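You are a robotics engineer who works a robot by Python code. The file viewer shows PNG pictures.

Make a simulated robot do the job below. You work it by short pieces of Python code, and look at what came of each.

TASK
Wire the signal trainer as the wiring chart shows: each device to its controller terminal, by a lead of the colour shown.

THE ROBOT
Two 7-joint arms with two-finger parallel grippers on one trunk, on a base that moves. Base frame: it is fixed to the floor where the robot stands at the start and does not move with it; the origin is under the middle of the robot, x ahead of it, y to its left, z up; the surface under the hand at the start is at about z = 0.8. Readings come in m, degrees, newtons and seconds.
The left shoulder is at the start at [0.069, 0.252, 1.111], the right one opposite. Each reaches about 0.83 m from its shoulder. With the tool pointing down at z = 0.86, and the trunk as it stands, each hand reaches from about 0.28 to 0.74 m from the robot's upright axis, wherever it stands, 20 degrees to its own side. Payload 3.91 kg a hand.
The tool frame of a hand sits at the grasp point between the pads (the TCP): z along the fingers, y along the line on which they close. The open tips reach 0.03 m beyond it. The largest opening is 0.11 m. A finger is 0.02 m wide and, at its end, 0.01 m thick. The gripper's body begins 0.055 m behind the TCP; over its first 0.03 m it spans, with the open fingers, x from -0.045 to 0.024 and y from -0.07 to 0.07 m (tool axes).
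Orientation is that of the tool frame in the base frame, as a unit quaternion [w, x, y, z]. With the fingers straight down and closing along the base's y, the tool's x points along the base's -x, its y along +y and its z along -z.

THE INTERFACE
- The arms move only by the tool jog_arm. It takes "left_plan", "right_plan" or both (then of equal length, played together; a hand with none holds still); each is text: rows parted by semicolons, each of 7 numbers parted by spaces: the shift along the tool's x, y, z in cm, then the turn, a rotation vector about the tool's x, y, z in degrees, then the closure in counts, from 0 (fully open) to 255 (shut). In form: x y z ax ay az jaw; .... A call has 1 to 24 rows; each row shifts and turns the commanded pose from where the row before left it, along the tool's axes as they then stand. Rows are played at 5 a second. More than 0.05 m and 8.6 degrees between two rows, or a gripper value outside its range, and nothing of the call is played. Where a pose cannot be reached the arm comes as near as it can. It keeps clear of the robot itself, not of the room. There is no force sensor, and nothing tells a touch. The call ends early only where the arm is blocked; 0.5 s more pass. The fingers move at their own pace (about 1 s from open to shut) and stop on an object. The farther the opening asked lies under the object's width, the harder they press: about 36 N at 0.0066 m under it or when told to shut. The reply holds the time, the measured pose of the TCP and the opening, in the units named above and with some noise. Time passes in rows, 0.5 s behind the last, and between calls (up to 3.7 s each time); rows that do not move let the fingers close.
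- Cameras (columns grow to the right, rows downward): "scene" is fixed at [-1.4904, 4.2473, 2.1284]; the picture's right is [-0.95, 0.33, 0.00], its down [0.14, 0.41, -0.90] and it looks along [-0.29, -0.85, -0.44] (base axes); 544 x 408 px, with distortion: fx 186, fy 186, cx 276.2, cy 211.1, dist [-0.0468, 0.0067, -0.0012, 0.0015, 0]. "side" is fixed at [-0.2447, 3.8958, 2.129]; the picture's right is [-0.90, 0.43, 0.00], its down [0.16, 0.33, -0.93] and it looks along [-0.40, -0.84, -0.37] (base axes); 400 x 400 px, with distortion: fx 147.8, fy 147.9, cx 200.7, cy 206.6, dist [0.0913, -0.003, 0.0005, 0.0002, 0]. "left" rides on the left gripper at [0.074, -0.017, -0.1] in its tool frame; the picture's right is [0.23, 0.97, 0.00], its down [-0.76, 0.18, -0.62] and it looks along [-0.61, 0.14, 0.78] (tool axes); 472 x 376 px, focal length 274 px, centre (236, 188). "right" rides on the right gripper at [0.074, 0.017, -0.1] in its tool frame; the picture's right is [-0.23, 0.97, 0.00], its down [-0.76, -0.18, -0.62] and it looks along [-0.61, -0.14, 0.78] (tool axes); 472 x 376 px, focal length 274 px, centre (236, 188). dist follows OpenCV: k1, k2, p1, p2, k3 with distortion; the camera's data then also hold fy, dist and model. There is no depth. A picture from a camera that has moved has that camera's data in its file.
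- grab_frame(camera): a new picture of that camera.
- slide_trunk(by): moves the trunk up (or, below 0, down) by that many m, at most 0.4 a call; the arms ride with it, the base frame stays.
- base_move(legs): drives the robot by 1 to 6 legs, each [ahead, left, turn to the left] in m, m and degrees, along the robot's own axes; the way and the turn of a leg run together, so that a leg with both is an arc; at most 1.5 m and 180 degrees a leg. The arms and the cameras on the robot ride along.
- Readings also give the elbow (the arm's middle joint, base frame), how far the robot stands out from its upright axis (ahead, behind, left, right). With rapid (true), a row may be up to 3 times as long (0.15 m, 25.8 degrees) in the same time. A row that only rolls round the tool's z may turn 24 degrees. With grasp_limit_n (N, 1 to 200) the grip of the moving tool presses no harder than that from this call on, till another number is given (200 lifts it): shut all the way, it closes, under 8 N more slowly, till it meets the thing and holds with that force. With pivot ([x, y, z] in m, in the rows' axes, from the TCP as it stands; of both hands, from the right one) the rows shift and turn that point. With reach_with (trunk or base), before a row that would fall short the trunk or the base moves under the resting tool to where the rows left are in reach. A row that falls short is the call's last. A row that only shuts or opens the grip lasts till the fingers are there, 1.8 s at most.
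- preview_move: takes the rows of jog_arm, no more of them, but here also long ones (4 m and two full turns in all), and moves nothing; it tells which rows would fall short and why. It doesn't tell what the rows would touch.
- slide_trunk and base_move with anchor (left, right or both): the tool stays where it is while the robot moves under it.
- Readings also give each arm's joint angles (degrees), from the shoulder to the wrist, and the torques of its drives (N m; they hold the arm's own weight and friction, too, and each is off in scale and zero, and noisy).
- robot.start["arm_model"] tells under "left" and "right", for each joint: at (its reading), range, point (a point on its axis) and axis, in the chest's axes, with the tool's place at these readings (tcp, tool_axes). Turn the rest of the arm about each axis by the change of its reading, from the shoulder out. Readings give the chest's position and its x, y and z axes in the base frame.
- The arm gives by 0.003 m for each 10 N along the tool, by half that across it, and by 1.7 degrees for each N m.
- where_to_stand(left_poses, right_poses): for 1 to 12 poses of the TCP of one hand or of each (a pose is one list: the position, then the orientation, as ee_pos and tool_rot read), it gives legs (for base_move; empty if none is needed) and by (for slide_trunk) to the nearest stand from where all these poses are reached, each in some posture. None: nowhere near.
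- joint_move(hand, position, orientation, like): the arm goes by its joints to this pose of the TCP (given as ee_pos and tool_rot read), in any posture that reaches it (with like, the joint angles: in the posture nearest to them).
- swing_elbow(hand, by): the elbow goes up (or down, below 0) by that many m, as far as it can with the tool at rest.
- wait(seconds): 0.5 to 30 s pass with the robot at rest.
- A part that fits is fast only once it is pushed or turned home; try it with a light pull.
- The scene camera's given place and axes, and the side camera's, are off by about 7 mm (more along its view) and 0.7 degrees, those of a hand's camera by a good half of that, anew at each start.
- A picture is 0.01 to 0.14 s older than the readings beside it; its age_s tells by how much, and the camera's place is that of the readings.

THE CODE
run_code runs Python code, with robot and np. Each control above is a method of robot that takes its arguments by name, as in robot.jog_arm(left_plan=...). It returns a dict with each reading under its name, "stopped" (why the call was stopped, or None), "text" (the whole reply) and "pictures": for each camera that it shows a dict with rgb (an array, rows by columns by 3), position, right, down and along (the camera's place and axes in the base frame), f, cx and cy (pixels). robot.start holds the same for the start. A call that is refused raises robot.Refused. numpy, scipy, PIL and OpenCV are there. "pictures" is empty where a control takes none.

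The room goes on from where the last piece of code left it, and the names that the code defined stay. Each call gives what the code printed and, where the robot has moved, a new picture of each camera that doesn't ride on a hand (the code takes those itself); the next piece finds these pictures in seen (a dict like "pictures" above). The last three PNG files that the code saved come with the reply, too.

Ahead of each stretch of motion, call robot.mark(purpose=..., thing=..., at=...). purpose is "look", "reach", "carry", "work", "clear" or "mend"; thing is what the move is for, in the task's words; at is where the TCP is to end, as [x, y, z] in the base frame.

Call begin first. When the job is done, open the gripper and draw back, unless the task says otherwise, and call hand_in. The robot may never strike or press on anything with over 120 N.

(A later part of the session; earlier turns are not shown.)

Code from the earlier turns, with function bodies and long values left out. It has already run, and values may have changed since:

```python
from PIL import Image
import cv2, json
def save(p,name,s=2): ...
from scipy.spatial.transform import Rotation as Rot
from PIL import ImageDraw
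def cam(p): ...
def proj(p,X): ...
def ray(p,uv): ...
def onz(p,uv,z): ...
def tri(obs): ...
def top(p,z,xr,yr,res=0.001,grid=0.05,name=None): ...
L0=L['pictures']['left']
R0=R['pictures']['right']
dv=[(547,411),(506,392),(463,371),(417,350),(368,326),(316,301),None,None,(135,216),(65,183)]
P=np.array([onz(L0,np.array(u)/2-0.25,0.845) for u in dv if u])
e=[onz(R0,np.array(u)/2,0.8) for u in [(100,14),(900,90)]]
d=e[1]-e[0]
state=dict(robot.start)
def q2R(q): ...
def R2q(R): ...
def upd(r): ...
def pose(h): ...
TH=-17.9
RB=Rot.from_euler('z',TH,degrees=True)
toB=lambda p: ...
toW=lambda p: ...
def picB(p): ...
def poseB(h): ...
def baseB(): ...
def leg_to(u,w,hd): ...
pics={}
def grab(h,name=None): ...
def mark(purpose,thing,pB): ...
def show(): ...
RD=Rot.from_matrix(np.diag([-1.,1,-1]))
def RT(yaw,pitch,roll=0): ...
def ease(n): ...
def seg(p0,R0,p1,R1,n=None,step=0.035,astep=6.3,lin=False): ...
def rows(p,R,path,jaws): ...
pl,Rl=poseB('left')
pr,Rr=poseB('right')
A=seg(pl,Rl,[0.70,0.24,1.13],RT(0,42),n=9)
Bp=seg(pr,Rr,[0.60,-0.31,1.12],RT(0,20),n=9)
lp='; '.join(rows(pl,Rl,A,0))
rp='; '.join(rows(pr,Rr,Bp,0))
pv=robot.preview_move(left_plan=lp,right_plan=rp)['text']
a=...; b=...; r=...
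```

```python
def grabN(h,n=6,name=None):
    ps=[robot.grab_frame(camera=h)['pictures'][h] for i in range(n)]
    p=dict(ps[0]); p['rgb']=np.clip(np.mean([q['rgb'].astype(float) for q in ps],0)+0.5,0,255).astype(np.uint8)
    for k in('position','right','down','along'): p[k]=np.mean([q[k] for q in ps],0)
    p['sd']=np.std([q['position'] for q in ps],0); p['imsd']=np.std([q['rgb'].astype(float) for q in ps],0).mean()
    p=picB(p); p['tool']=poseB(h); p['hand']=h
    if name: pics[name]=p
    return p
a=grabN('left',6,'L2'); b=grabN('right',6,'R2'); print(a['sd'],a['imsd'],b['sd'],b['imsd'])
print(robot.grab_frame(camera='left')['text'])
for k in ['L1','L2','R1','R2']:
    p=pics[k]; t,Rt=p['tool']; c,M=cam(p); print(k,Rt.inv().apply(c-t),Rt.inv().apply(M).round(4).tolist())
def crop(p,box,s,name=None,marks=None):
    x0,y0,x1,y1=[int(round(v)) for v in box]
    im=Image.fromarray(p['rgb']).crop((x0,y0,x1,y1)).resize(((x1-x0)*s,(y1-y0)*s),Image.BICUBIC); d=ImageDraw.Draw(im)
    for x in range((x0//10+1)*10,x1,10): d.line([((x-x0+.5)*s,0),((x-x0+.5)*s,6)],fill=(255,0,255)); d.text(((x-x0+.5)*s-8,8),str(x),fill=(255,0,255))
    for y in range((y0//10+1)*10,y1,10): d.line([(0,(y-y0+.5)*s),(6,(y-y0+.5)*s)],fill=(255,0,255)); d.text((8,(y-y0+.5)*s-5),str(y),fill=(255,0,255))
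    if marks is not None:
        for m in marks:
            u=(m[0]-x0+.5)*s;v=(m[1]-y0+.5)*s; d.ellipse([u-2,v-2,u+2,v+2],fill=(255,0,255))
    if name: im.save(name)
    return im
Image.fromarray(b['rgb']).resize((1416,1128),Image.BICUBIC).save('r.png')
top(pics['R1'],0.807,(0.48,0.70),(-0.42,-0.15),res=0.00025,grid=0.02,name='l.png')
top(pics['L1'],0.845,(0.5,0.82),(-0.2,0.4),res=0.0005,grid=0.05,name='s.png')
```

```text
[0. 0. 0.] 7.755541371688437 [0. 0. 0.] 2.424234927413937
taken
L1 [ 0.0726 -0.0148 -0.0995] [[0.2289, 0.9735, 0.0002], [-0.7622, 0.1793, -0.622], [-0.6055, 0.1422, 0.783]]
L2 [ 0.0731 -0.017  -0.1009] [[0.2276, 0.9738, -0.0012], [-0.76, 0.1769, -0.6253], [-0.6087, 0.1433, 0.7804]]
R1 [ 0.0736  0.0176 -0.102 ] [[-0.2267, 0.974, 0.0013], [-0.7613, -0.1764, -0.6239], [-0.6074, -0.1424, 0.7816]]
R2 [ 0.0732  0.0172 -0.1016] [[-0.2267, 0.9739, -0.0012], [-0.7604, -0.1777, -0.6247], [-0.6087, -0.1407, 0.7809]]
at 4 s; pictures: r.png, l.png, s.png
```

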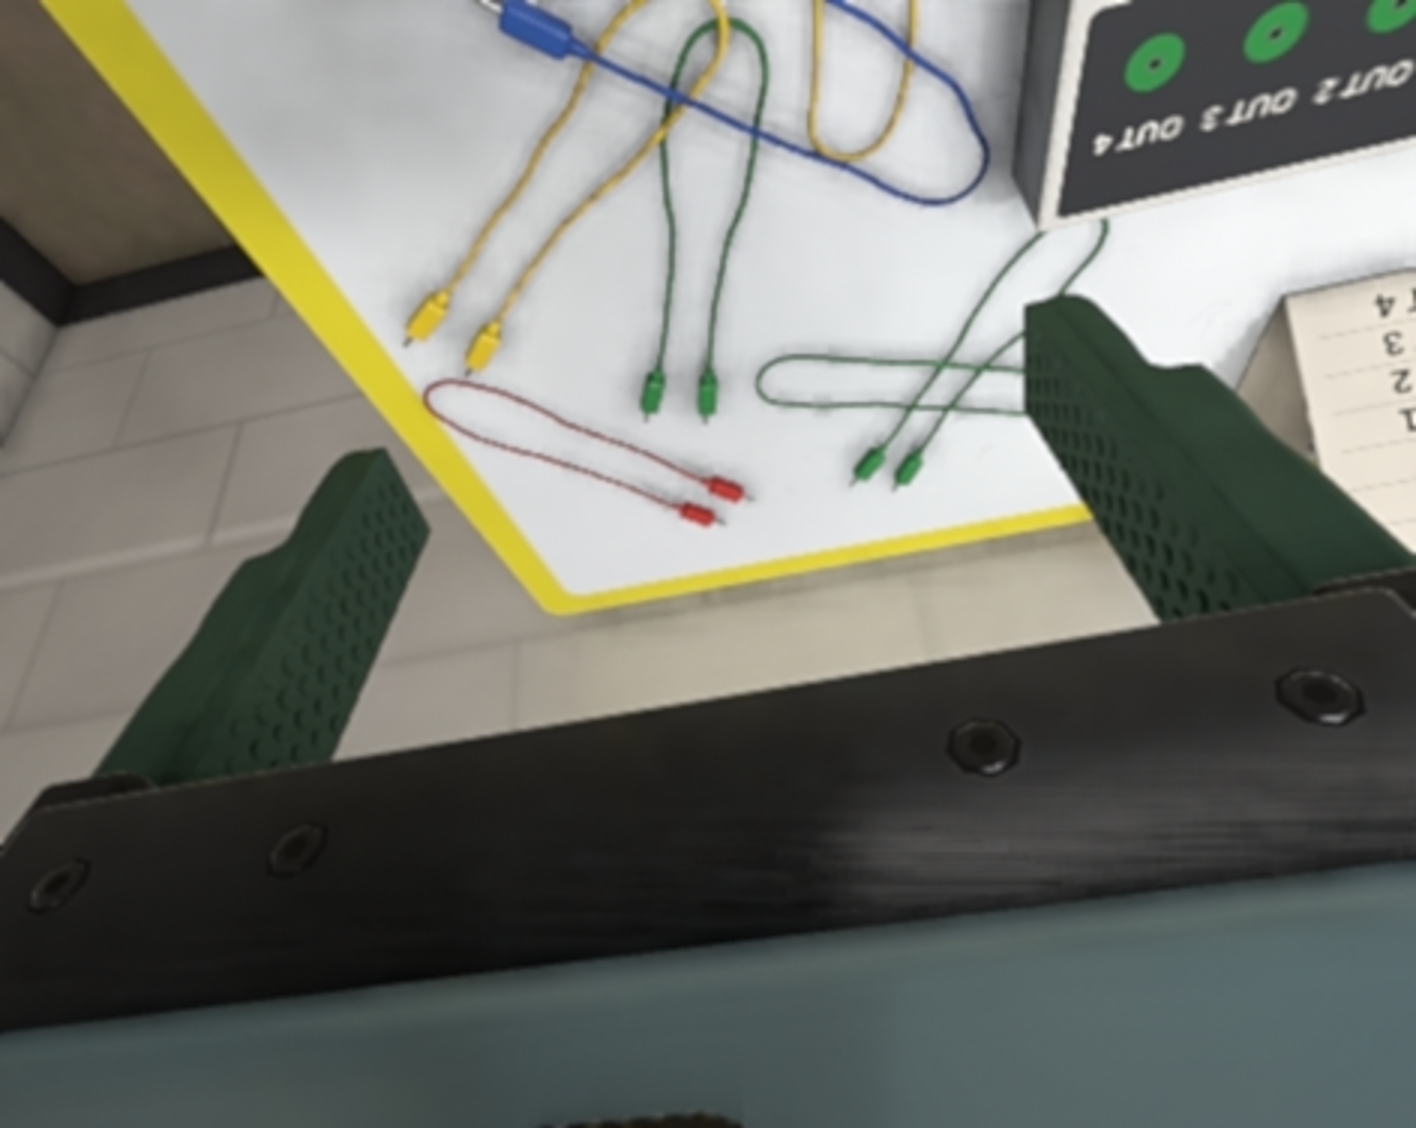

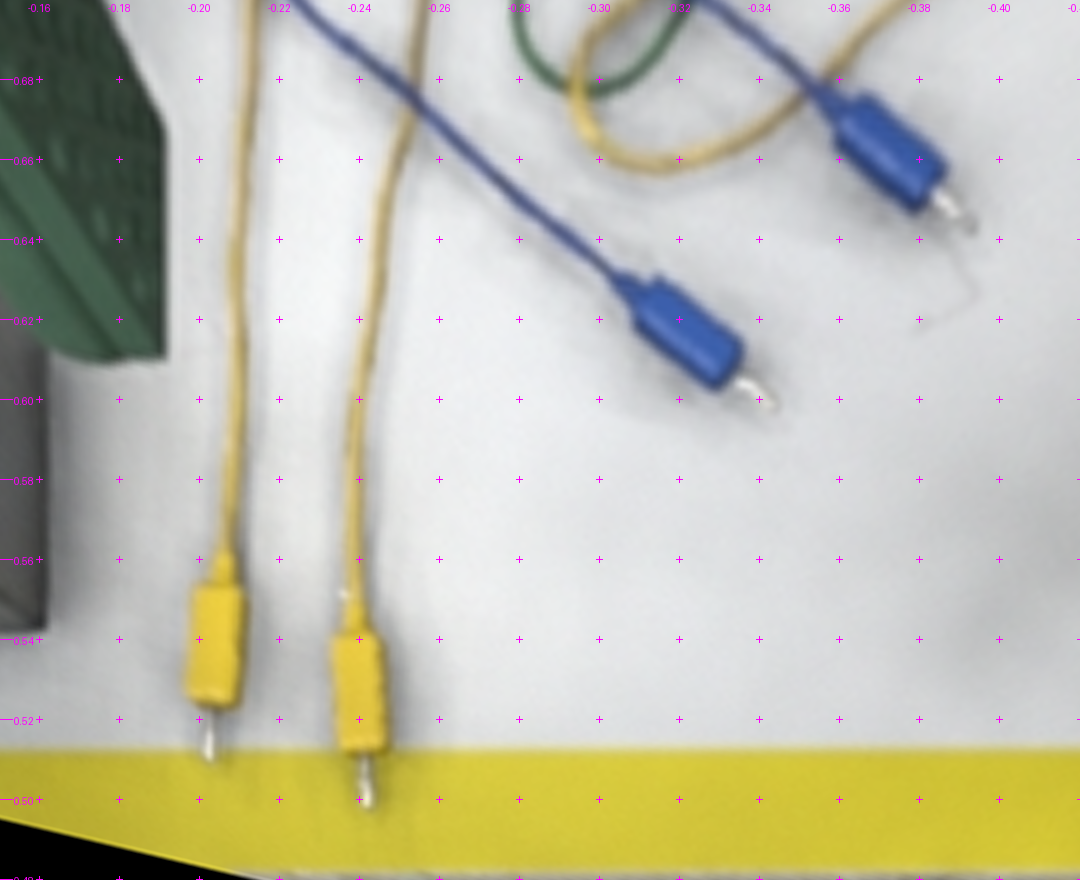

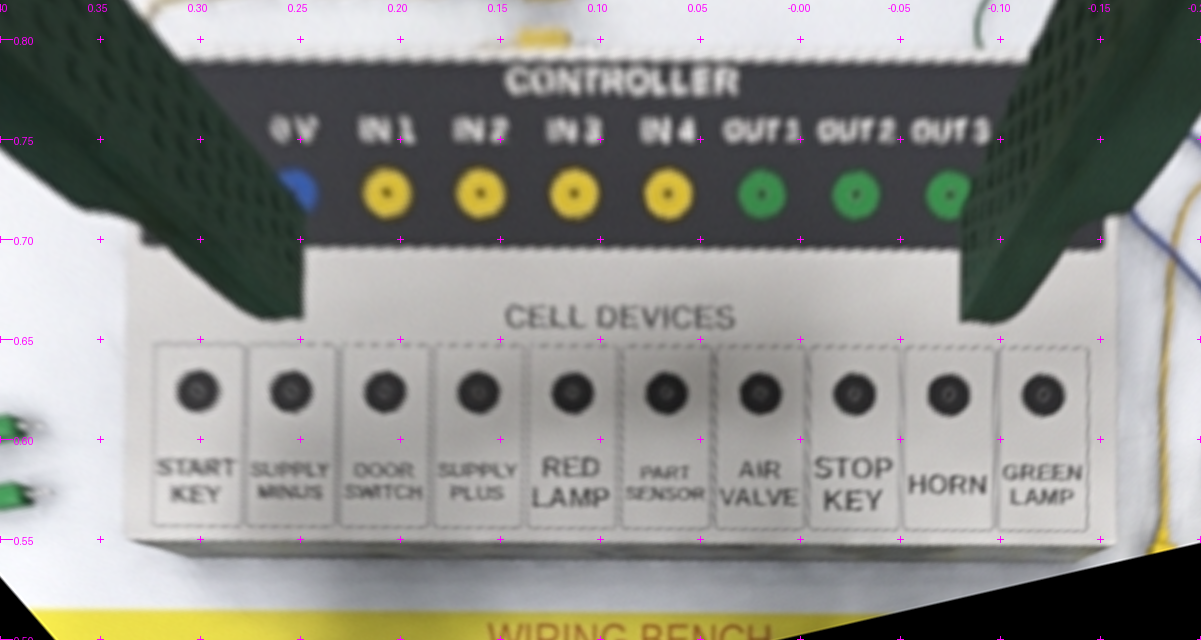

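```python
import time
for i in range(3):
    r=robot.grab_frame(camera='left'); p=r['pictures']['left']; print(toB(p['position']).tolist(),p['right'].tolist(),p['age_s'],r['taken']); time.sleep(0.7)
print(pics['L2']['position'].tolist())
from scipy.optimize import least_squares
from scipy import ndimage as ndi
PAN=np.array([0.623,0.089,0.845,0.0,0.047,0.100])  # u,w,z,yaw,pitch of columns,row gap
def sock(name,PP=None):
    PP=PAN if PP is None else PP
    r=0 if name[0]=='D' else 1; k=int(name[1]); c,s=np.cos(PP[3]),np.sin(PP[3]); x=r*PP[5]; y=(4.5-k)*PP[4]
    return np.array([PP[0]+c*x-s*y,PP[1]+s*x+c*y,PP[2]])
def patch(p,X,half=0.02,res=0.0004):
    g=np.arange(-half,half+1e-9,res); U,W=np.meshgrid(X[0]-g,X[1]-g,indexing='ij')
    uv=proj(p,np.stack([U,W,np.full_like(U,X[2])],-1)).astype(np.float32)
    ok=(uv[...,0]>=0)&(uv[...,0]<=471)&(uv[...,1]>=0)&(uv[...,1]<=375)
    return cv2.remap(p['rgb'].astype(np.float32),uv[...,0],uv[...,1],cv2.INTER_CUBIC,borderMode=cv2.BORDER_REPLICATE),U,W,ok
def findsock(p,name,X=None,search=0.008):
    X=sock(name) if X is None else X
    im,U,W,ok=patch(p,X,0.024); res=0.0004
    if ok.mean()<0.5: return None
    if name[0]=='D': f=-im.mean(-1); r0=0.0105
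    else:
        k=int(name[1]); R_,G_,B_=im[...,0],im[...,1],im[...,2]; r0=0.012
        f=R_-0.5*(G_+B_) if k==0 else B_-0.5*(R_+G_) if k==1 else G_+0.3*R_ if k<6 else G_
    g=np.arange(-40,41)*res; rr=np.hypot(*np.meshgrid(g,g))
    ker=((rr>r0-0.004)&(rr<r0)).astype(np.float32); ko=((rr>r0)&(rr<r0+0.004)).astype(np.float32); ker=ker/ker.sum()-ko/ko.sum()
    sc_=cv2.filter2D(f,-1,ker,borderType=cv2.BORDER_REPLICATE); sc_[np.hypot(U-X[0],W-X[1])>search]=-1e9
    i,j=np.unravel_index(sc_.argmax(),sc_.shape); c=np.array([i,j],float)
    ang=np.linspace(0,2*np.pi,48,endpoint=False); rs=np.arange(r0-0.003,r0+0.003,0.0001)/res
    for it in range(2):
        I=c[0]+np.outer(np.cos(ang),rs);J=c[1]+np.outer(np.sin(ang),rs)
        pr=ndi.map_coordinates(ndi.gaussian_filter(f,0.8),[I,J],order=1,mode='nearest'); gk=np.clip(-np.gradient(pr,axis=1),0,None)
        okk=ndi.map_coordinates(ok.astype(float),[I,J],order=1,mode='nearest').min(1)>0.99
        w=np.clip(gk-0.5*gk.max(1,keepdims=True),0,None); re=(w*rs).sum(1)/(w.sum(1)+1e-9); st=pr[:,:8].mean(1)-pr[:,-8:].mean(1)
        good=okk&(st>0.6*np.percentile(st,75))&(st>5)
        if good.sum()<20: return None
        A=np.stack([np.ones(48),np.cos(ang),np.sin(ang)],1)
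        for _ in range(4):
            x=np.linalg.lstsq(A[good],re[good],rcond=None)[0]; e=re-A@x; good=good&(abs(e)<max(0.6,2.2*e[good].std()))
        c=c+x[1:]
    Y=np.array([X[0]+0.024-c[0]*res,X[1]+0.024-c[1]*res,X[2]])
    return dict(uv=proj(p,Y),X=Y,r=x[0]*res,n=int(good.sum()),e=e[good].std()*res,st=float(np.median(st)))
ALL=['D%d'%k for k in range(10)]+['C%d'%k for k in range(10)]
for k in ['L0','L1','R0','R1','R2']:
    print(k)
    for s in ALL:
        o=findsock(pics[k],s)
        if o: print('  ',s,(o['X']-sock(s))[:2]*1000,'r %.1f n %d e %.2f st %.0f'%(o['r']*1000,o['n'],o['e']*1000,o['st']))
```

```text
[0.5787641089454626, 0.22466187081159225, 1.1553999999999998] [0.1385, 0.9788, -0.1513] 0.079 
[0.5787641089454626, 0.22466187081159225, 1.1553999999999998] [0.1385, 0.9788, -0.1513] 0.079 
[0.5787641089454626, 0.22466187081159225, 1.1553999999999998] [0.1385, 0.9788, -0.1513] 0.079 
[0.5787641089454627, 0.22466187081159225, 1.1553999999999998]
L0
   D0 [3.9283 0.911 ] r 10.0 n 48 e 0.12 st 146
   D1 [3.682 0.961] r 10.0 n 48 e 0.17 st 151
   D2 [3.5554 0.9487] r 10.1 n 48 e 0.18 st 149
   D3 [3.4434 1.126 ] r 10.2 n 48 e 0.19 st 156
   D4 [3.2832 0.9545] r 10.1 n 48 e 0.17 st 164
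   D5 [3.2445 0.8578] r 10.2 n 44 e 0.14 st 170
   D6 [2.9605 1.0575] r 9.9 n 22 e 0.12 st 87
   D7 [3.0304 0.2055] r 10.2 n 18 e 0.11 st 1
   D8 [2.7853 0.2575] r 10.5 n 48 e 0.19 st 174
   D9 [ 2.6438 -0.2276] r 10.5 n 48 e 0.16 st 176
   C0 [4.1386 0.2611] r 11.9 n 48 e 0.32 st 77
   C1 [3.8131 0.1176] r 11.8 n 48 e 0.30 st 55
   C2 [3.8028 0.1903] r 11.9 n 45 e 0.16 st 158
   C3 [3.9271 0.4059] r 11.9 n 45 e 0.15 st 161
   C4 [3.5794 0.1883] r 11.9 n 47 e 0.21 st 163
   C5 [3.5915 0.06  ] r 11.9 n 48 e 0.24 st 168
   C6 [ 3.5276 -0.613 ] r 11.8 n 29 e 0.19 st 65
   C9 [ 3.3218 -1.008 ] r 11.5 n 48 e 0.21 st 73
L1
   D0 [1.5801 0.7048] r 10.3 n 48 e 0.16 st 143
   D1 [1.323  1.0735] r 10.3 n 48 e 0.17 st 136
   D2 [1.0901 1.1461] r 10.3 n 45 e 0.13 st 128
   D3 [0.8755 1.3991] r 10.4 n 47 e 0.10 st 120
   D4 [0.6424 1.3023] r 10.3 n 45 e 0.12 st 121
   D5 [0.3976 1.3721] r 10.4 n 48 e 0.14 st 112
   D6 [0.2549 1.3546] r 10.4 n 48 e 0.11 st 115
   D7 [-0.0275  1.3332] r 10.4 n 48 e 0.13 st 140
   D8 [-0.3146  1.2499] r 10.4 n 48 e 0.14 st 146
   D9 [-0.475   1.0218] r 10.5 n 48 e 0.14 st 148
   C1 [0.1408 0.503 ] r 12.1 n 22 e 0.09 st 31
   C2 [0.5847 0.0003] r 11.6 n 46 e 0.13 st 147
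   C3 [0.4527 0.3111] r 11.7 n 44 e 0.11 st 154
   C4 [0.2744 0.4311] r 11.8 n 46 e 0.11 st 161
   C5 [0.0564 0.4904] r 11.8 n 48 e 0.17 st 162
   C6 [0.0194 0.6816] r 11.5 n 46 e 0.14 st 67
   C7 [-0.3201  0.6636] r 11.5 n 43 e 0.12 st 70
   C8 [-0.4658  0.7301] r 11.6 n 34 e 0.11 st 69
R0
   D5 [-6.913  2.393] r 10.5 n 48 e 0.18 st 169
   D9 [-6.3368  1.233 ] r 10.5 n 48 e 0.17 st 182
   C7 [-5.7545  1.7321] r 11.5 n 40 e 0.17 st 72
   C8 [-5.5567  1.6067] r 11.5 n 46 e 0.11 st 73
   C9 [-5.2359  1.1163] r 11.5 n 48 e 0.19 st 73
R1
   D8 [-3.053   3.6884] r 10.7 n 46 e 0.15 st 158
   D9 [-2.8779  3.0227] r 10.6 n 48 e 0.14 st 162
   C7 [-2.1235  3.8833] r 11.5 n 34 e 0.13 st 72
R2
   C8 [-5.1219  1.3141] r 11.4 n 37 e 0.12 st 78
   C9 [-4.894   0.9804] r 11.4 n 46 e 0.10 st 80
at 4 s; pictures: none, as the robot has not moved
```

```python
AM={h:{k:np.array(v,float) for k,v in robot.start['arm_model'][h].items() if k!='slides'} for h in('left','right')}
def rodr(a,t):
    K=np.array([[0,-a[2],a[1]],[a[2],0,-a[0]],[-a[1],a[0],0]]); return np.eye(3)+np.sin(t)*K+(1-np.cos(t))*K@K
for h in AM: AM[h]['axis']/=np.linalg.norm(AM[h]['axis'],axis=1,keepdims=True); AM[h]['T']=Rot.from_matrix(AM[h]['tool_axes'].T).as_matrix()
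def chestB(): return toB(state['chest position']),(RB.inv()*Rot.from_matrix(np.array(state['chest axes']).T)).as_matrix()
def chest_at(u,w,hd):
    Rz=Rot.from_euler('z',hd,degrees=True).as_matrix()
    return np.array([u,w,0])+Rz@np.array([0.053,0,1.121]),Rz@Rot.from_euler('y',29,degrees=True).as_matrix()
def fk(h,q,ch):
    m=AM[h]; t,R=ch; t=t.copy(); P=[];A=[]
    for i in range(7):
        p=R@m['point'][i]+t; P.append(p); A.append(R@m['axis'][i])
        R=R@rodr(m['axis'][i],np.radians(q[i]-m['at'][i])); t=p-R@m['point'][i]
    return R@m['tcp']+t,R@m['T'],np.array(P),np.array(A)
for h in AM:
    p,R,P,A=fk(h,state[h+'_joint angles'],chestB()); print(p,poseB(h)[0],P[3],toB(state[h+'_elbow']),P[5])
def rlog(M):
    v=np.array([M[2,1]-M[1,2],M[0,2]-M[2,0],M[1,0]-M[0,1]])/2; s=np.linalg.norm(v); c=(np.trace(M)-1)/2
    return v*(np.arctan2(s,c)/s) if s>1e-9 else v
def ik(h,p,R,q0,ch,iters=30,null=0.15):
    m=AM[h]; lo,hi=m['range'].T; q=np.array(q0,float); Rm=R.as_matrix()
    for it in range(iters):
        pp,RR,P,A=fk(h,q,ch); e=np.r_[p-pp,0.25*rlog(Rm@RR.T)]
        J=np.vstack([np.cross(A,pp-P).T,0.25*A.T])
        x=(q-(lo+hi)/2)/((hi-lo)/2); g=-x**7
        w=np.ones(7)
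        for _ in range(2):
            Jw=J*w; Ji=Jw.T@np.linalg.inv(Jw@Jw.T+1e-4*np.eye(6)); dq=Ji@e
            if it<iters-4: dq=dq+null*(np.eye(7)-Ji@Jw)@(g*w)
            dq=np.degrees(dq*w); bad=((q>=hi-1)&(dq>0))|((q<=lo+1)&(dq<0))
            if not bad.any(): break
            w[bad]=0
        dq*=min(1,20/(abs(dq).max()+1e-9)); q=np.clip(q+dq,lo+0.5,hi-0.5)
    pp,RR,P,A=fk(h,q,ch)
    return q,np.linalg.norm(np.r_[p-pp,0.25*rlog(Rm@RR.T)]),P
def margin(h,q): lo,hi=AM[h]['range'].T; return min((q-lo).min(),(hi-q).min())
rng=np.random.default_rng(0)
def iks(h,p,R,ch,n=14):
    lo,hi=AM[h]['range'].T; out=[]
    for i in range(n):
        q0=np.array([rng.uniform(0,140),rng.uniform(20,110),rng.uniform(-90,40),rng.uniform(30,110),rng.uniform(-150,150),rng.uniform(-100,100),rng.uniform(-150,150)])
        q,e,P=ik(h,p,R,q0,ch,40,0.3)
        if e<0.002 and P[3][2]>0.9: out.append((margin(h,q),q,P))
    out.sort(key=lambda x:-x[0]); res=[]
    for o in out:
        if not any(np.sign(o[1][5])==np.sign(r[1][5]) for r in res): res.append(o)
    return res
# option A grasp: pin heading hd (deg), phi = tool axis to plug axis
def Rpick(hd,phi): return RT(hd,90-phi,180)
def Rins(hd,phi): return RT(hd,phi,0)
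t0=time.time()
ch=chest_at(0.18,-0.05,0)
for nm,p,R in [('B',[0.62,-0.32,0.83],Rpick(-128,35)),('Y1',[0.54,-0.22,0.83],Rpick(180,35)),('Y2',[0.81,-0.48,0.83],Rpick(-50,35)),('G1',[0.9,-0.36,0.83],Rpick(-15,35)),('R',[1.01,-0.37,0.83],Rpick(40,35)),('G2',[1.01,-0.23,0.83],Rpick(-25,35)),('G3',[0.99,-0.08,0.83],Rpick(70,35)),
  ('D8 f',[0.6,-0.08,0.88],Rins(0,35)),('C8 f',[0.7,-0.08,0.88],Rins(0,35)),('C8 b',[0.745,-0.08,0.88],Rins(180,35)),('C8 r',[0.72,-0.1,0.88],Rins(90,35)),('C8 l',[0.72,-0.06,0.88],Rins(-90,35)),('D1 f',[0.6,0.25,0.88],Rins(30,35))]:
    for h in('right','left'):
        print(nm,h,[(round(o[0]),o[1].round().astype(int).tolist(),o[2][3].round(2).tolist()) for o in iks(h,np.array(p),R,ch,10)])
print(time.time()-t0)
```

```text
[0.7007 0.2422 1.1298] [0.7005 0.2415 1.1288] [0.4431 0.5183 1.2249] [0.4449 0.5187 1.2243] [0.574  0.2427 1.2713]
[ 0.5993 -0.3091  1.1211] [ 0.5982 -0.3093  1.1193] [ 0.2527 -0.4354  1.2814] [ 0.2525 -0.4367  1.2815] [ 0.5339 -0.3092  1.2995]
B right [(1, [120, 24, -123, 87, -78, 112, -171], [0.57, -0.41, 1.1])]
B left []
Y1 right [(17, [110, 33, -107, 93, -52, 98, -123], [0.54, -0.46, 1.06])]
Y1 left []
Y2 right [(14, [115, 47, -115, 90, -150, 78, 115], [0.49, -0.53, 1.08])]
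Y2 left []
G1 right [(56, [83, 37, -62, 80, 13, -59, -114], [0.49, -0.48, 0.96]), (8, [110, 39, -106, 80, -156, 51, 92], [0.52, -0.49, 1.06])]
G1 left []
R right []
R left []
G2 right []
G2 left []
G3 right []
G3 left []
D8 f right [(16, [124, 15, -110, 128, -129, 88, -61], [0.58, -0.36, 1.13]), (16, [118, 17, -104, 128, 48, -93, 114], [0.58, -0.37, 1.1])]
D8 f left [(25, [127, 3, -110, 119, -124, 86, -58], [0.58, 0.19, 1.15]), (23, [120, 5, -105, 119, 52, -92, 117], [0.58, 0.2, 1.11])]
C8 f right [(33, [121, 18, -105, 111, -129, 80, -79], [0.58, -0.38, 1.11]), (33, [123, 18, -108, 111, 52, -78, 102], [0.58, -0.38, 1.12])]
C8 f left [(30, [122, 7, -106, 102, 54, -79, 103], [0.58, 0.22, 1.12])]
C8 b right []
C8 b left []
C8 r right [(42, [91, 30, -64, 93, 86, -73, -35], [0.53, -0.44, 0.98]), (35, [124, 31, -109, 93, -63, 44, 137], [0.55, -0.45, 1.13])]
C8 r left []
C8 l right [(11, [124, -12, -115, 57, -85, 103, -24], [0.57, -0.21, 1.13]), (11, [124, -12, -115, 57, 95, -103, 156], [0.57, -0.21, 1.13])]
C8 l left [(47, [112, 24, -93, 89, 101, -53, -32], [0.56, 0.31, 1.07]), (26, [82, 14, -49, 89, -109, 85, 146], [0.52, 0.26, 0.93])]
D1 f right []
D1 f left [(2, [85, 63, -71, 142, 37, -103, 100], [0.4, 0.49, 1.02]), (2, [106, 64, -94, 142, -139, 96, -72], [0.42, 0.49, 1.07])]
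3.9621338844299316
at 4 s; pictures: none, as the robot has not moved
```

```python
def nomcam(h):
    s=1 if h=='left' else -1
    c=np.array([0.074,-0.017*s,-0.1]); al=-c/np.linalg.norm(c); al=np.array([-0.6075,0.1415*s,0.7816]); r=np.array([0.227*s,0.974,0]); r-=al*(r@al)/(al@al); al/=np.linalg.norm(al); r/=np.linalg.norm(r)
    return dict(position=c,right=r,down=np.cross(al,r),along=al,f=274.5,cx=236.,cy=188.)
def ony(p,uv,y):
    c,d=ray(p,uv); return c+d*(y-c[1])/d[1]
ims=[]
for h,k in(('left','L2'),('right','R2')):
    p=dict(nomcam(h)); p['rgb']=np.clip(255*(pics[k]['rgb']/255.)**0.6,0,255).astype(np.uint8); row=[]
    for y in(-0.055,0.055):
        xs=np.arange(-0.03,0.03,0.0002); zs=np.arange(-0.04,0.05,0.0002); Z,X=np.meshgrid(zs,xs,indexing='ij')
        uv=proj(p,np.stack([X,np.full_like(X,y),Z],-1)).astype(np.float32)
        im=Image.fromarray(cv2.remap(p['rgb'],uv[...,0],uv[...,1],cv2.INTER_CUBIC)); d=ImageDraw.Draw(im)
        for x in np.arange(-0.02,0.021,0.01):
            for z in np.arange(-0.03,0.041,0.01):
                u=(x+0.03)/0.0002;v=(z+0.04)/0.0002; d.ellipse([u-1,v-1,u+1,v+1],fill=(255,0,255) if abs(x)+abs(z)>1e-6 else (255,255,0))
        ims.append(np.array(im))
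Image.fromarray(np.hstack(ims)).save('s.png')
a=crop(pics['L2'],(60,90,200,260),5); b=crop(pics['L2'],(300,130,440,300),5)
Image.fromarray(np.hstack([np.array(a),np.array(b)])).save('l.png')
a=crop(pics['R2'],(30,120,170,290),5); b=crop(pics['R2'],(320,70,460,240),5)
Image.fromarray(np.hstack([np.array(a),np.array(b)])).save('r.png')
```

```text
at 4 s; pictures: s.png, l.png, r.png
```

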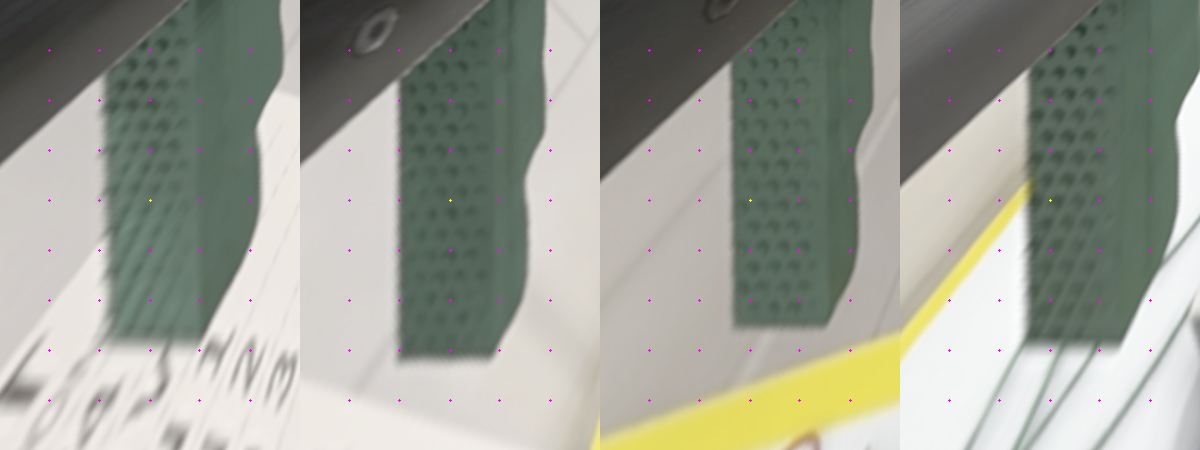

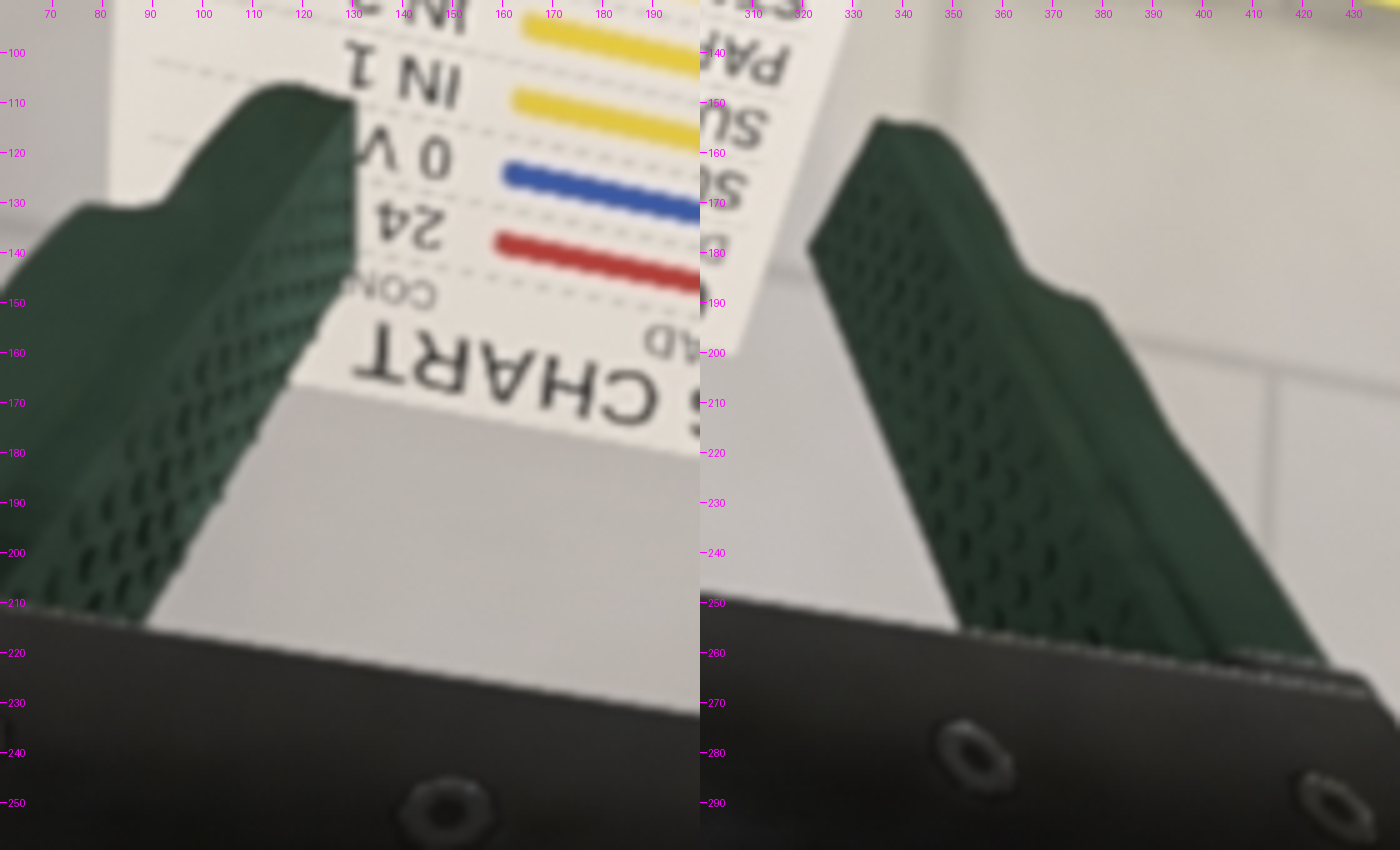

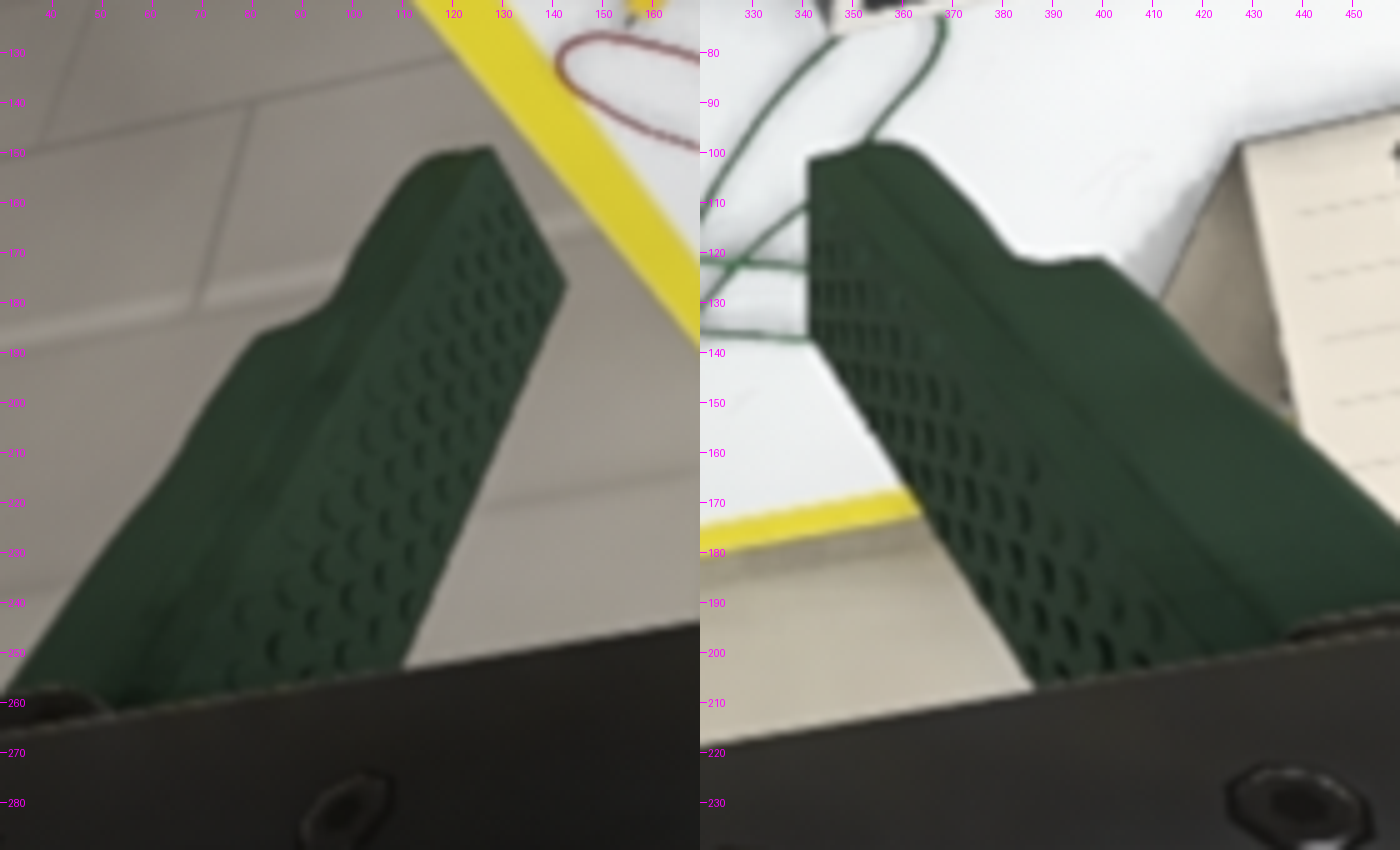

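```python
FC={'left':{(-1,1):(130.3,109.8),(-1,-1):(130.5,141.8),(1,1):(335.2,153.0),(1,-1):(320.8,178.8)},
    'right':{(-1,1):(127.6,148.6),(-1,-1):(142.8,176.3),(1,1):(341.0,101.0),(1,-1):(341.2,137.5)}}
pics['L0']['hand']='left';pics['R0']['hand']='right'
for k,h in(('L0','left'),('R0','right')): pics[k]['tool']=(toB(robot.start[h+'_ee_pos']),RB.inv()*q2R(robot.start[h+'_tool_rot']))
NOM={h:nomcam(h) for h in('left','right')}
def tool_from_cam(p):
    c,M=cam(p); cn,Mn=cam(NOM[p['hand']]); R=Rot.from_matrix(M.T@Mn); return c-R.apply(cn),R
MC={'left':np.zeros(6),'right':np.zeros(6)}; FS=np.zeros(3)  # focal scale, cx, cy offsets
def camT(h,mc=None,fs=None):
    mc=MC[h] if mc is None else mc; fs=FS if fs is None else fs; n=NOM[h]; Q=Rot.from_rotvec(mc[3:]).as_matrix()
    return dict(position=n['position']+mc[:3],right=Q@n['right'],down=Q@n['down'],along=Q@n['along'],f=274.5*(1+fs[0]),cx=235.5+fs[1],cy=187.5+fs[2])
def place(ct,t,R):
    q=dict(ct); Rm=R.as_matrix(); q['position']=t+Rm@ct['position']
    for k in('right','down','along'): q[k]=Rm@ct[k]
    return q
def cal(p,src=None):
    t,R=tool_from_cam(p) if src is None else src
    q=place(camT(p['hand']),t,R); q['rgb']=p['rgb']; q['hand']=p['hand']; q['T']=(t,R); return q
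OBS={}
def addobs(k,names=ALL,verbose=False,search=0.008):
    p=cal(pics[k]); o={}
    for s in names:
        f=findsock(p,s,search=search)
        if f and f['n']>=36 and f['e']<0.0004 and f['st']>35 and abs(f['r']-(0.0103 if s[0]=='D' else 0.0117))<0.0007:
            o[s]=f['uv']
            if verbose: print('  ',s,((f['X']-sock(s))[:2]*1000).round(2),f['n'],round(f['r']*1000,2))
    OBS[k]=o; return o
for k in ['L0','L1','R0','R1','R2']: print(k,list(addobs(k,search=0.01)))
def BA(sp=0.0007,sr=0.002,use='cam',verbose=True):
    ks=[k for k in OBS if OBS[k]]; T={k:(tool_from_cam(pics[k]) if use=='cam' else pics[k]['tool']) for k in ks}
    def res(x,parts=False):
        mc={'left':x[:6],'right':x[6:12]}; PP=x[12:18]; fw,fz,fy=x[18:21]; fs=x[21:24]; r=[];rs={}
        ct={h:camT(h,mc[h],fs) for h in mc}
        for h in mc:
            r+=[mc[h][:3]/0.003,mc[h][3:]/0.006]
            e=np.concatenate([proj(ct[h],np.array([sx*fw,sy*fy,fz]))-uv for (sy,sx),uv in FC[h].items()]); r.append(e/0.4); rs[h]=e
        r.append([(fz-0.03)/0.0005,(fy-0.055)/0.0003,fs[0]/0.002,fs[1]/0.3,fs[2]/0.3])
        for i,k in enumerate(ks):
            d=x[24+6*i:30+6*i]; t,R=T[k]; p=place(ct[pics[k]['hand']],t+d[:3],Rot.from_rotvec(d[3:])*R)
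            e=(proj(p,np.array([sock(s,PP) for s in OBS[k]]))-np.array(list(OBS[k].values()))).ravel(); rs[k]=e
            r+=[e/0.15,d[:3]/sp,d[3:]/sr]
        return rs if parts else np.concatenate(r)
    x0=np.r_[MC['left'],MC['right'],PAN,0.0095,0.03,0.055,FS,np.zeros(6*len(ks))]
    s=least_squares(res,x0,x_scale=0.001,loss='soft_l1',f_scale=2.5); x=s.x; sd=np.sqrt(np.diag(np.linalg.inv(s.jac.T@s.jac)))
    if verbose:
        print('cost',s.cost); print('L',x[:6]*1000,'+-',sd[:6]*1000);print('R',x[6:12]*1000,'+-',sd[6:12]*1000);print('PAN',x[12:18]*1000,'+-',sd[12:18]*1000);print('finger',x[18:21]*1000,x[21:24])
        rs=res(x,True)
        for h in('left','right'): print(h,rs[h].round(1))
        for i,k in enumerate(ks): print(k,len(OBS[k]),'rms %.2f'%np.sqrt((rs[k]**2).mean()),(x[24+6*i:30+6*i]*1000).round(1))
    return x
x=BA(use='tool'); x=BA()
def setBA(x):
    global PAN,FS
    MC['left']=x[:6].copy();MC['right']=x[6:12].copy();PAN=x[12:18].copy();FS=x[21:24].copy()
setBA(x)
```

```text
L0 ['D0', 'D1', 'D2', 'D3', 'D4', 'D5', 'D8', 'D9', 'C0', 'C1', 'C2', 'C3', 'C4', 'C5', 'C9']
L1 ['D0', 'D1', 'D2', 'D3', 'D4', 'D5', 'D6', 'D7', 'D8', 'D9', 'C2', 'C3', 'C4', 'C5', 'C6', 'C7']
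R0 ['D5', 'D9', 'C7', 'C8', 'C9']
R1 ['D8', 'D9']
R2 ['C8', 'C9']
cost 13.934219670844772
L [ 0.7705 -0.2292 -0.4768 -2.7972 -2.1899 -2.1938] +- [0.5649 0.3812 0.8677 1.6896 2.4797 1.8295]
R [-5.2415  0.125   3.1202 -4.9038  0.7345  3.4881] +- [0.5792 0.45   0.8418 2.2153 2.9233 1.8068]
PAN [623.4679  91.1778 846.8377  -4.8017  47.059  100.1351] +- [1.1799 0.8439 1.7018 1.8201 0.1397 0.3606]
finger [ 9.4113 30.0005 55.0921] [-0.     -0.0019  0.0252]
left [ 0.1 -0.4  0.   0.2 -0.1 -0.2  0.   0.5]
right [-0.1  0.1  0.2  0.3  0.1  0.5 -0.2 -1.3]
L0 15 rms 0.03 [ 0.1 -0.5 -0.1 -1.1 -0.3 -0.4]
L1 16 rms 0.03 [-0.1  0.6 -0.1  0.8 -0.   1.8]
R0 5 rms 0.04 [-0.2 -0.5 -0.   0.4  0.6 -1.2]
R1 2 rms 0.03 [-0.3  0.2 -0.1  0.3  0.6  0.4]
R2 2 rms 0.04 [ 0.3  0.2  0.2  1.  -1.  -0.8]
cost 17.86132141201218
L [ 0.8544 -0.4231 -0.6578 -4.2034 -2.1227 -1.7621] +- [0.5721 0.3816 0.8757 1.6761 2.5299 1.8413]
R [-5.0409  0.7318  3.1816 -1.2891 -0.7609  4.6065] +- [0.5888 0.4578 0.8471 2.2435 2.9797 1.8469]
PAN [625.1191  92.8405 845.2714  -4.6662  47.2434 100.5564] +- [1.1901 0.8271 1.7116 1.8553 0.1397 0.3616]
finger [ 9.4235 29.9088 55.1403] [-0.0001 -0.0195 -0.0222]
left [ 0.1 -0.3  0.   0.4 -0.2 -0.3  0.   0.4]
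right [-0.1  0.   0.2  0.2  0.1  0.5 -0.1 -1.2]
L0 15 rms 0.03 [-0.6  0.1 -0.4  0.1  1.9  0.1]
L1 16 rms 0.03 [ 0.1 -0.2  0.3 -0.2 -1.6  0.2]
R0 5 rms 0.07 [ 1.4 -0.4  0.5  1.2 -1.9 -2.2]
R1 2 rms 0.06 [-0.6  0.3 -0.2  0.2  1.4  0.8]
R2 2 rms 0.07 [-0.1  0.1 -0.2  0.1  0.5 -0.3]
at 4 s; pictures: none, as the robot has not moved
```

```python
def tool_avg(p):
    t1,R1=tool_from_cam(p); t2,R2=p['tool']; return (t1+t2)/2,R1*Rot.from_rotvec((R1.inv()*R2).as_rotvec()/2)
_tfc=tool_from_cam
def cal(p,src=None):
    t,R=tool_avg(p) if src is None else src
    q=place(camT(p['hand']),t,R); q['rgb']=p['rgb']; q['hand']=p['hand']; q['T']=(t,R); return q
for k in pics: pics[k]['tool0']=pics[k]['tool']
def BA2(**kw):
    old={k:pics[k]['tool'] for k in pics}
    for k in pics: pics[k]['tool']=tool_avg(pics[k])
    try: x=BA(use='tool',**kw)
    finally:
        for k in old: pics[k]['tool']=old[k]
    return x
x=BA2(sp=0.0005,sr=0.0012); setBA(x)
def warp(p,z,xr,yr,res):
    X,Y=np.meshgrid(np.arange(xr[1],xr[0],-res),np.arange(yr[1],yr[0],-res),indexing='ij'); uv=proj(p,np.stack([X,Y,np.full_like(X,z)],-1)).astype(np.float32)
    return cv2.remap(p['rgb'].astype(np.float32),uv[...,0],uv[...,1],cv2.INTER_CUBIC)
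def zmatch(k1,k2,xr,yr,zs=np.arange(0.79,0.815,0.0005)):
    a,b=cal(pics[k1]),cal(pics[k2]); sc_=[]
    for z in zs:
        A=warp(a,z,xr,yr,0.001);B=warp(b,z,xr,yr,0.001)
        A=ndi.gaussian_filter(A,(1,1,0))-ndi.gaussian_filter(A,(6,6,0));B=ndi.gaussian_filter(B,(1,1,0))-ndi.gaussian_filter(B,(6,6,0))
        sc_.append((A*B).sum()/np.sqrt((A*A).sum()*(B*B).sum()))
    i=np.argmax(sc_); return zs[i],sc_[i]
print(zmatch('R0','R1',(0.58,0.79),(-0.36,-0.21)),zmatch('R2','R1',(0.70,0.79),(-0.45,-0.2)),zmatch('R0','R2',(0.70,0.79),(-0.4,-0.2)),zmatch('L0','L1',(0.545,0.79),(0.0,0.3),np.arange(0.83,0.86,0.0005)))
top(cal(pics['R1']),0.807,(0.46,0.86),(-0.58,-0.14),res=0.0004,grid=0.02,name='l.png')
top(cal(pics['R2']),0.807,(0.76,1.1),(-0.58,-0.06),res=0.0004,grid=0.02,name='r.png')
top(cal(pics['L1']),0.807,(0.5,0.95),(0.05,0.6),res=0.0005,grid=0.02,name='s.png')
```

```text
cost 16.024841166834992
L [ 0.7515 -0.3722 -0.6321 -3.6394 -1.5609 -2.2877] +- [0.5401 0.3299 0.8528 1.3098 2.1599 1.6293]
R [-5.131   0.4545  3.1017 -3.1767  0.0366  4.4287] +- [0.5486 0.4039 0.8206 1.9073 2.5583 1.5899]
PAN [624.1969  91.9988 845.9975  -4.6735  47.1536 100.3163] +- [1.0651 0.7119 1.5357 1.5832 0.1178 0.3141]
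finger [ 9.4174 29.9617 55.1369] [-0.0001 -0.0012 -0.0018]
left [ 0.1 -0.4  0.   0.3 -0.2 -0.2  0.   0.4]
right [-0.1  0.1  0.2  0.3  0.1  0.5 -0.2 -1.3]
L0 15 rms 0.03 [-0.2 -0.2 -0.2 -0.4  0.6 -0.3]
L1 16 rms 0.03 [ 0.1  0.2  0.1  0.2 -0.6  0.7]
R0 5 rms 0.06 [ 0.6 -0.3  0.2  0.4 -0.7 -1.2]
R1 2 rms 0.05 [-0.5  0.2 -0.2  0.1  0.9  0.7]
R2 2 rms 0.06 [ 0.1  0.1  0.   0.3 -0.1 -0.2]
(np.float64(0.79), np.float32(0.77553624)) (np.float64(0.8094999999999979), np.float32(0.9488486)) (np.float64(0.7969999999999993), np.float32(0.9357123)) (np.float64(0.847499999999998), np.float32(0.8019391))
at 4 s; pictures: l.png, r.png, s.png
```

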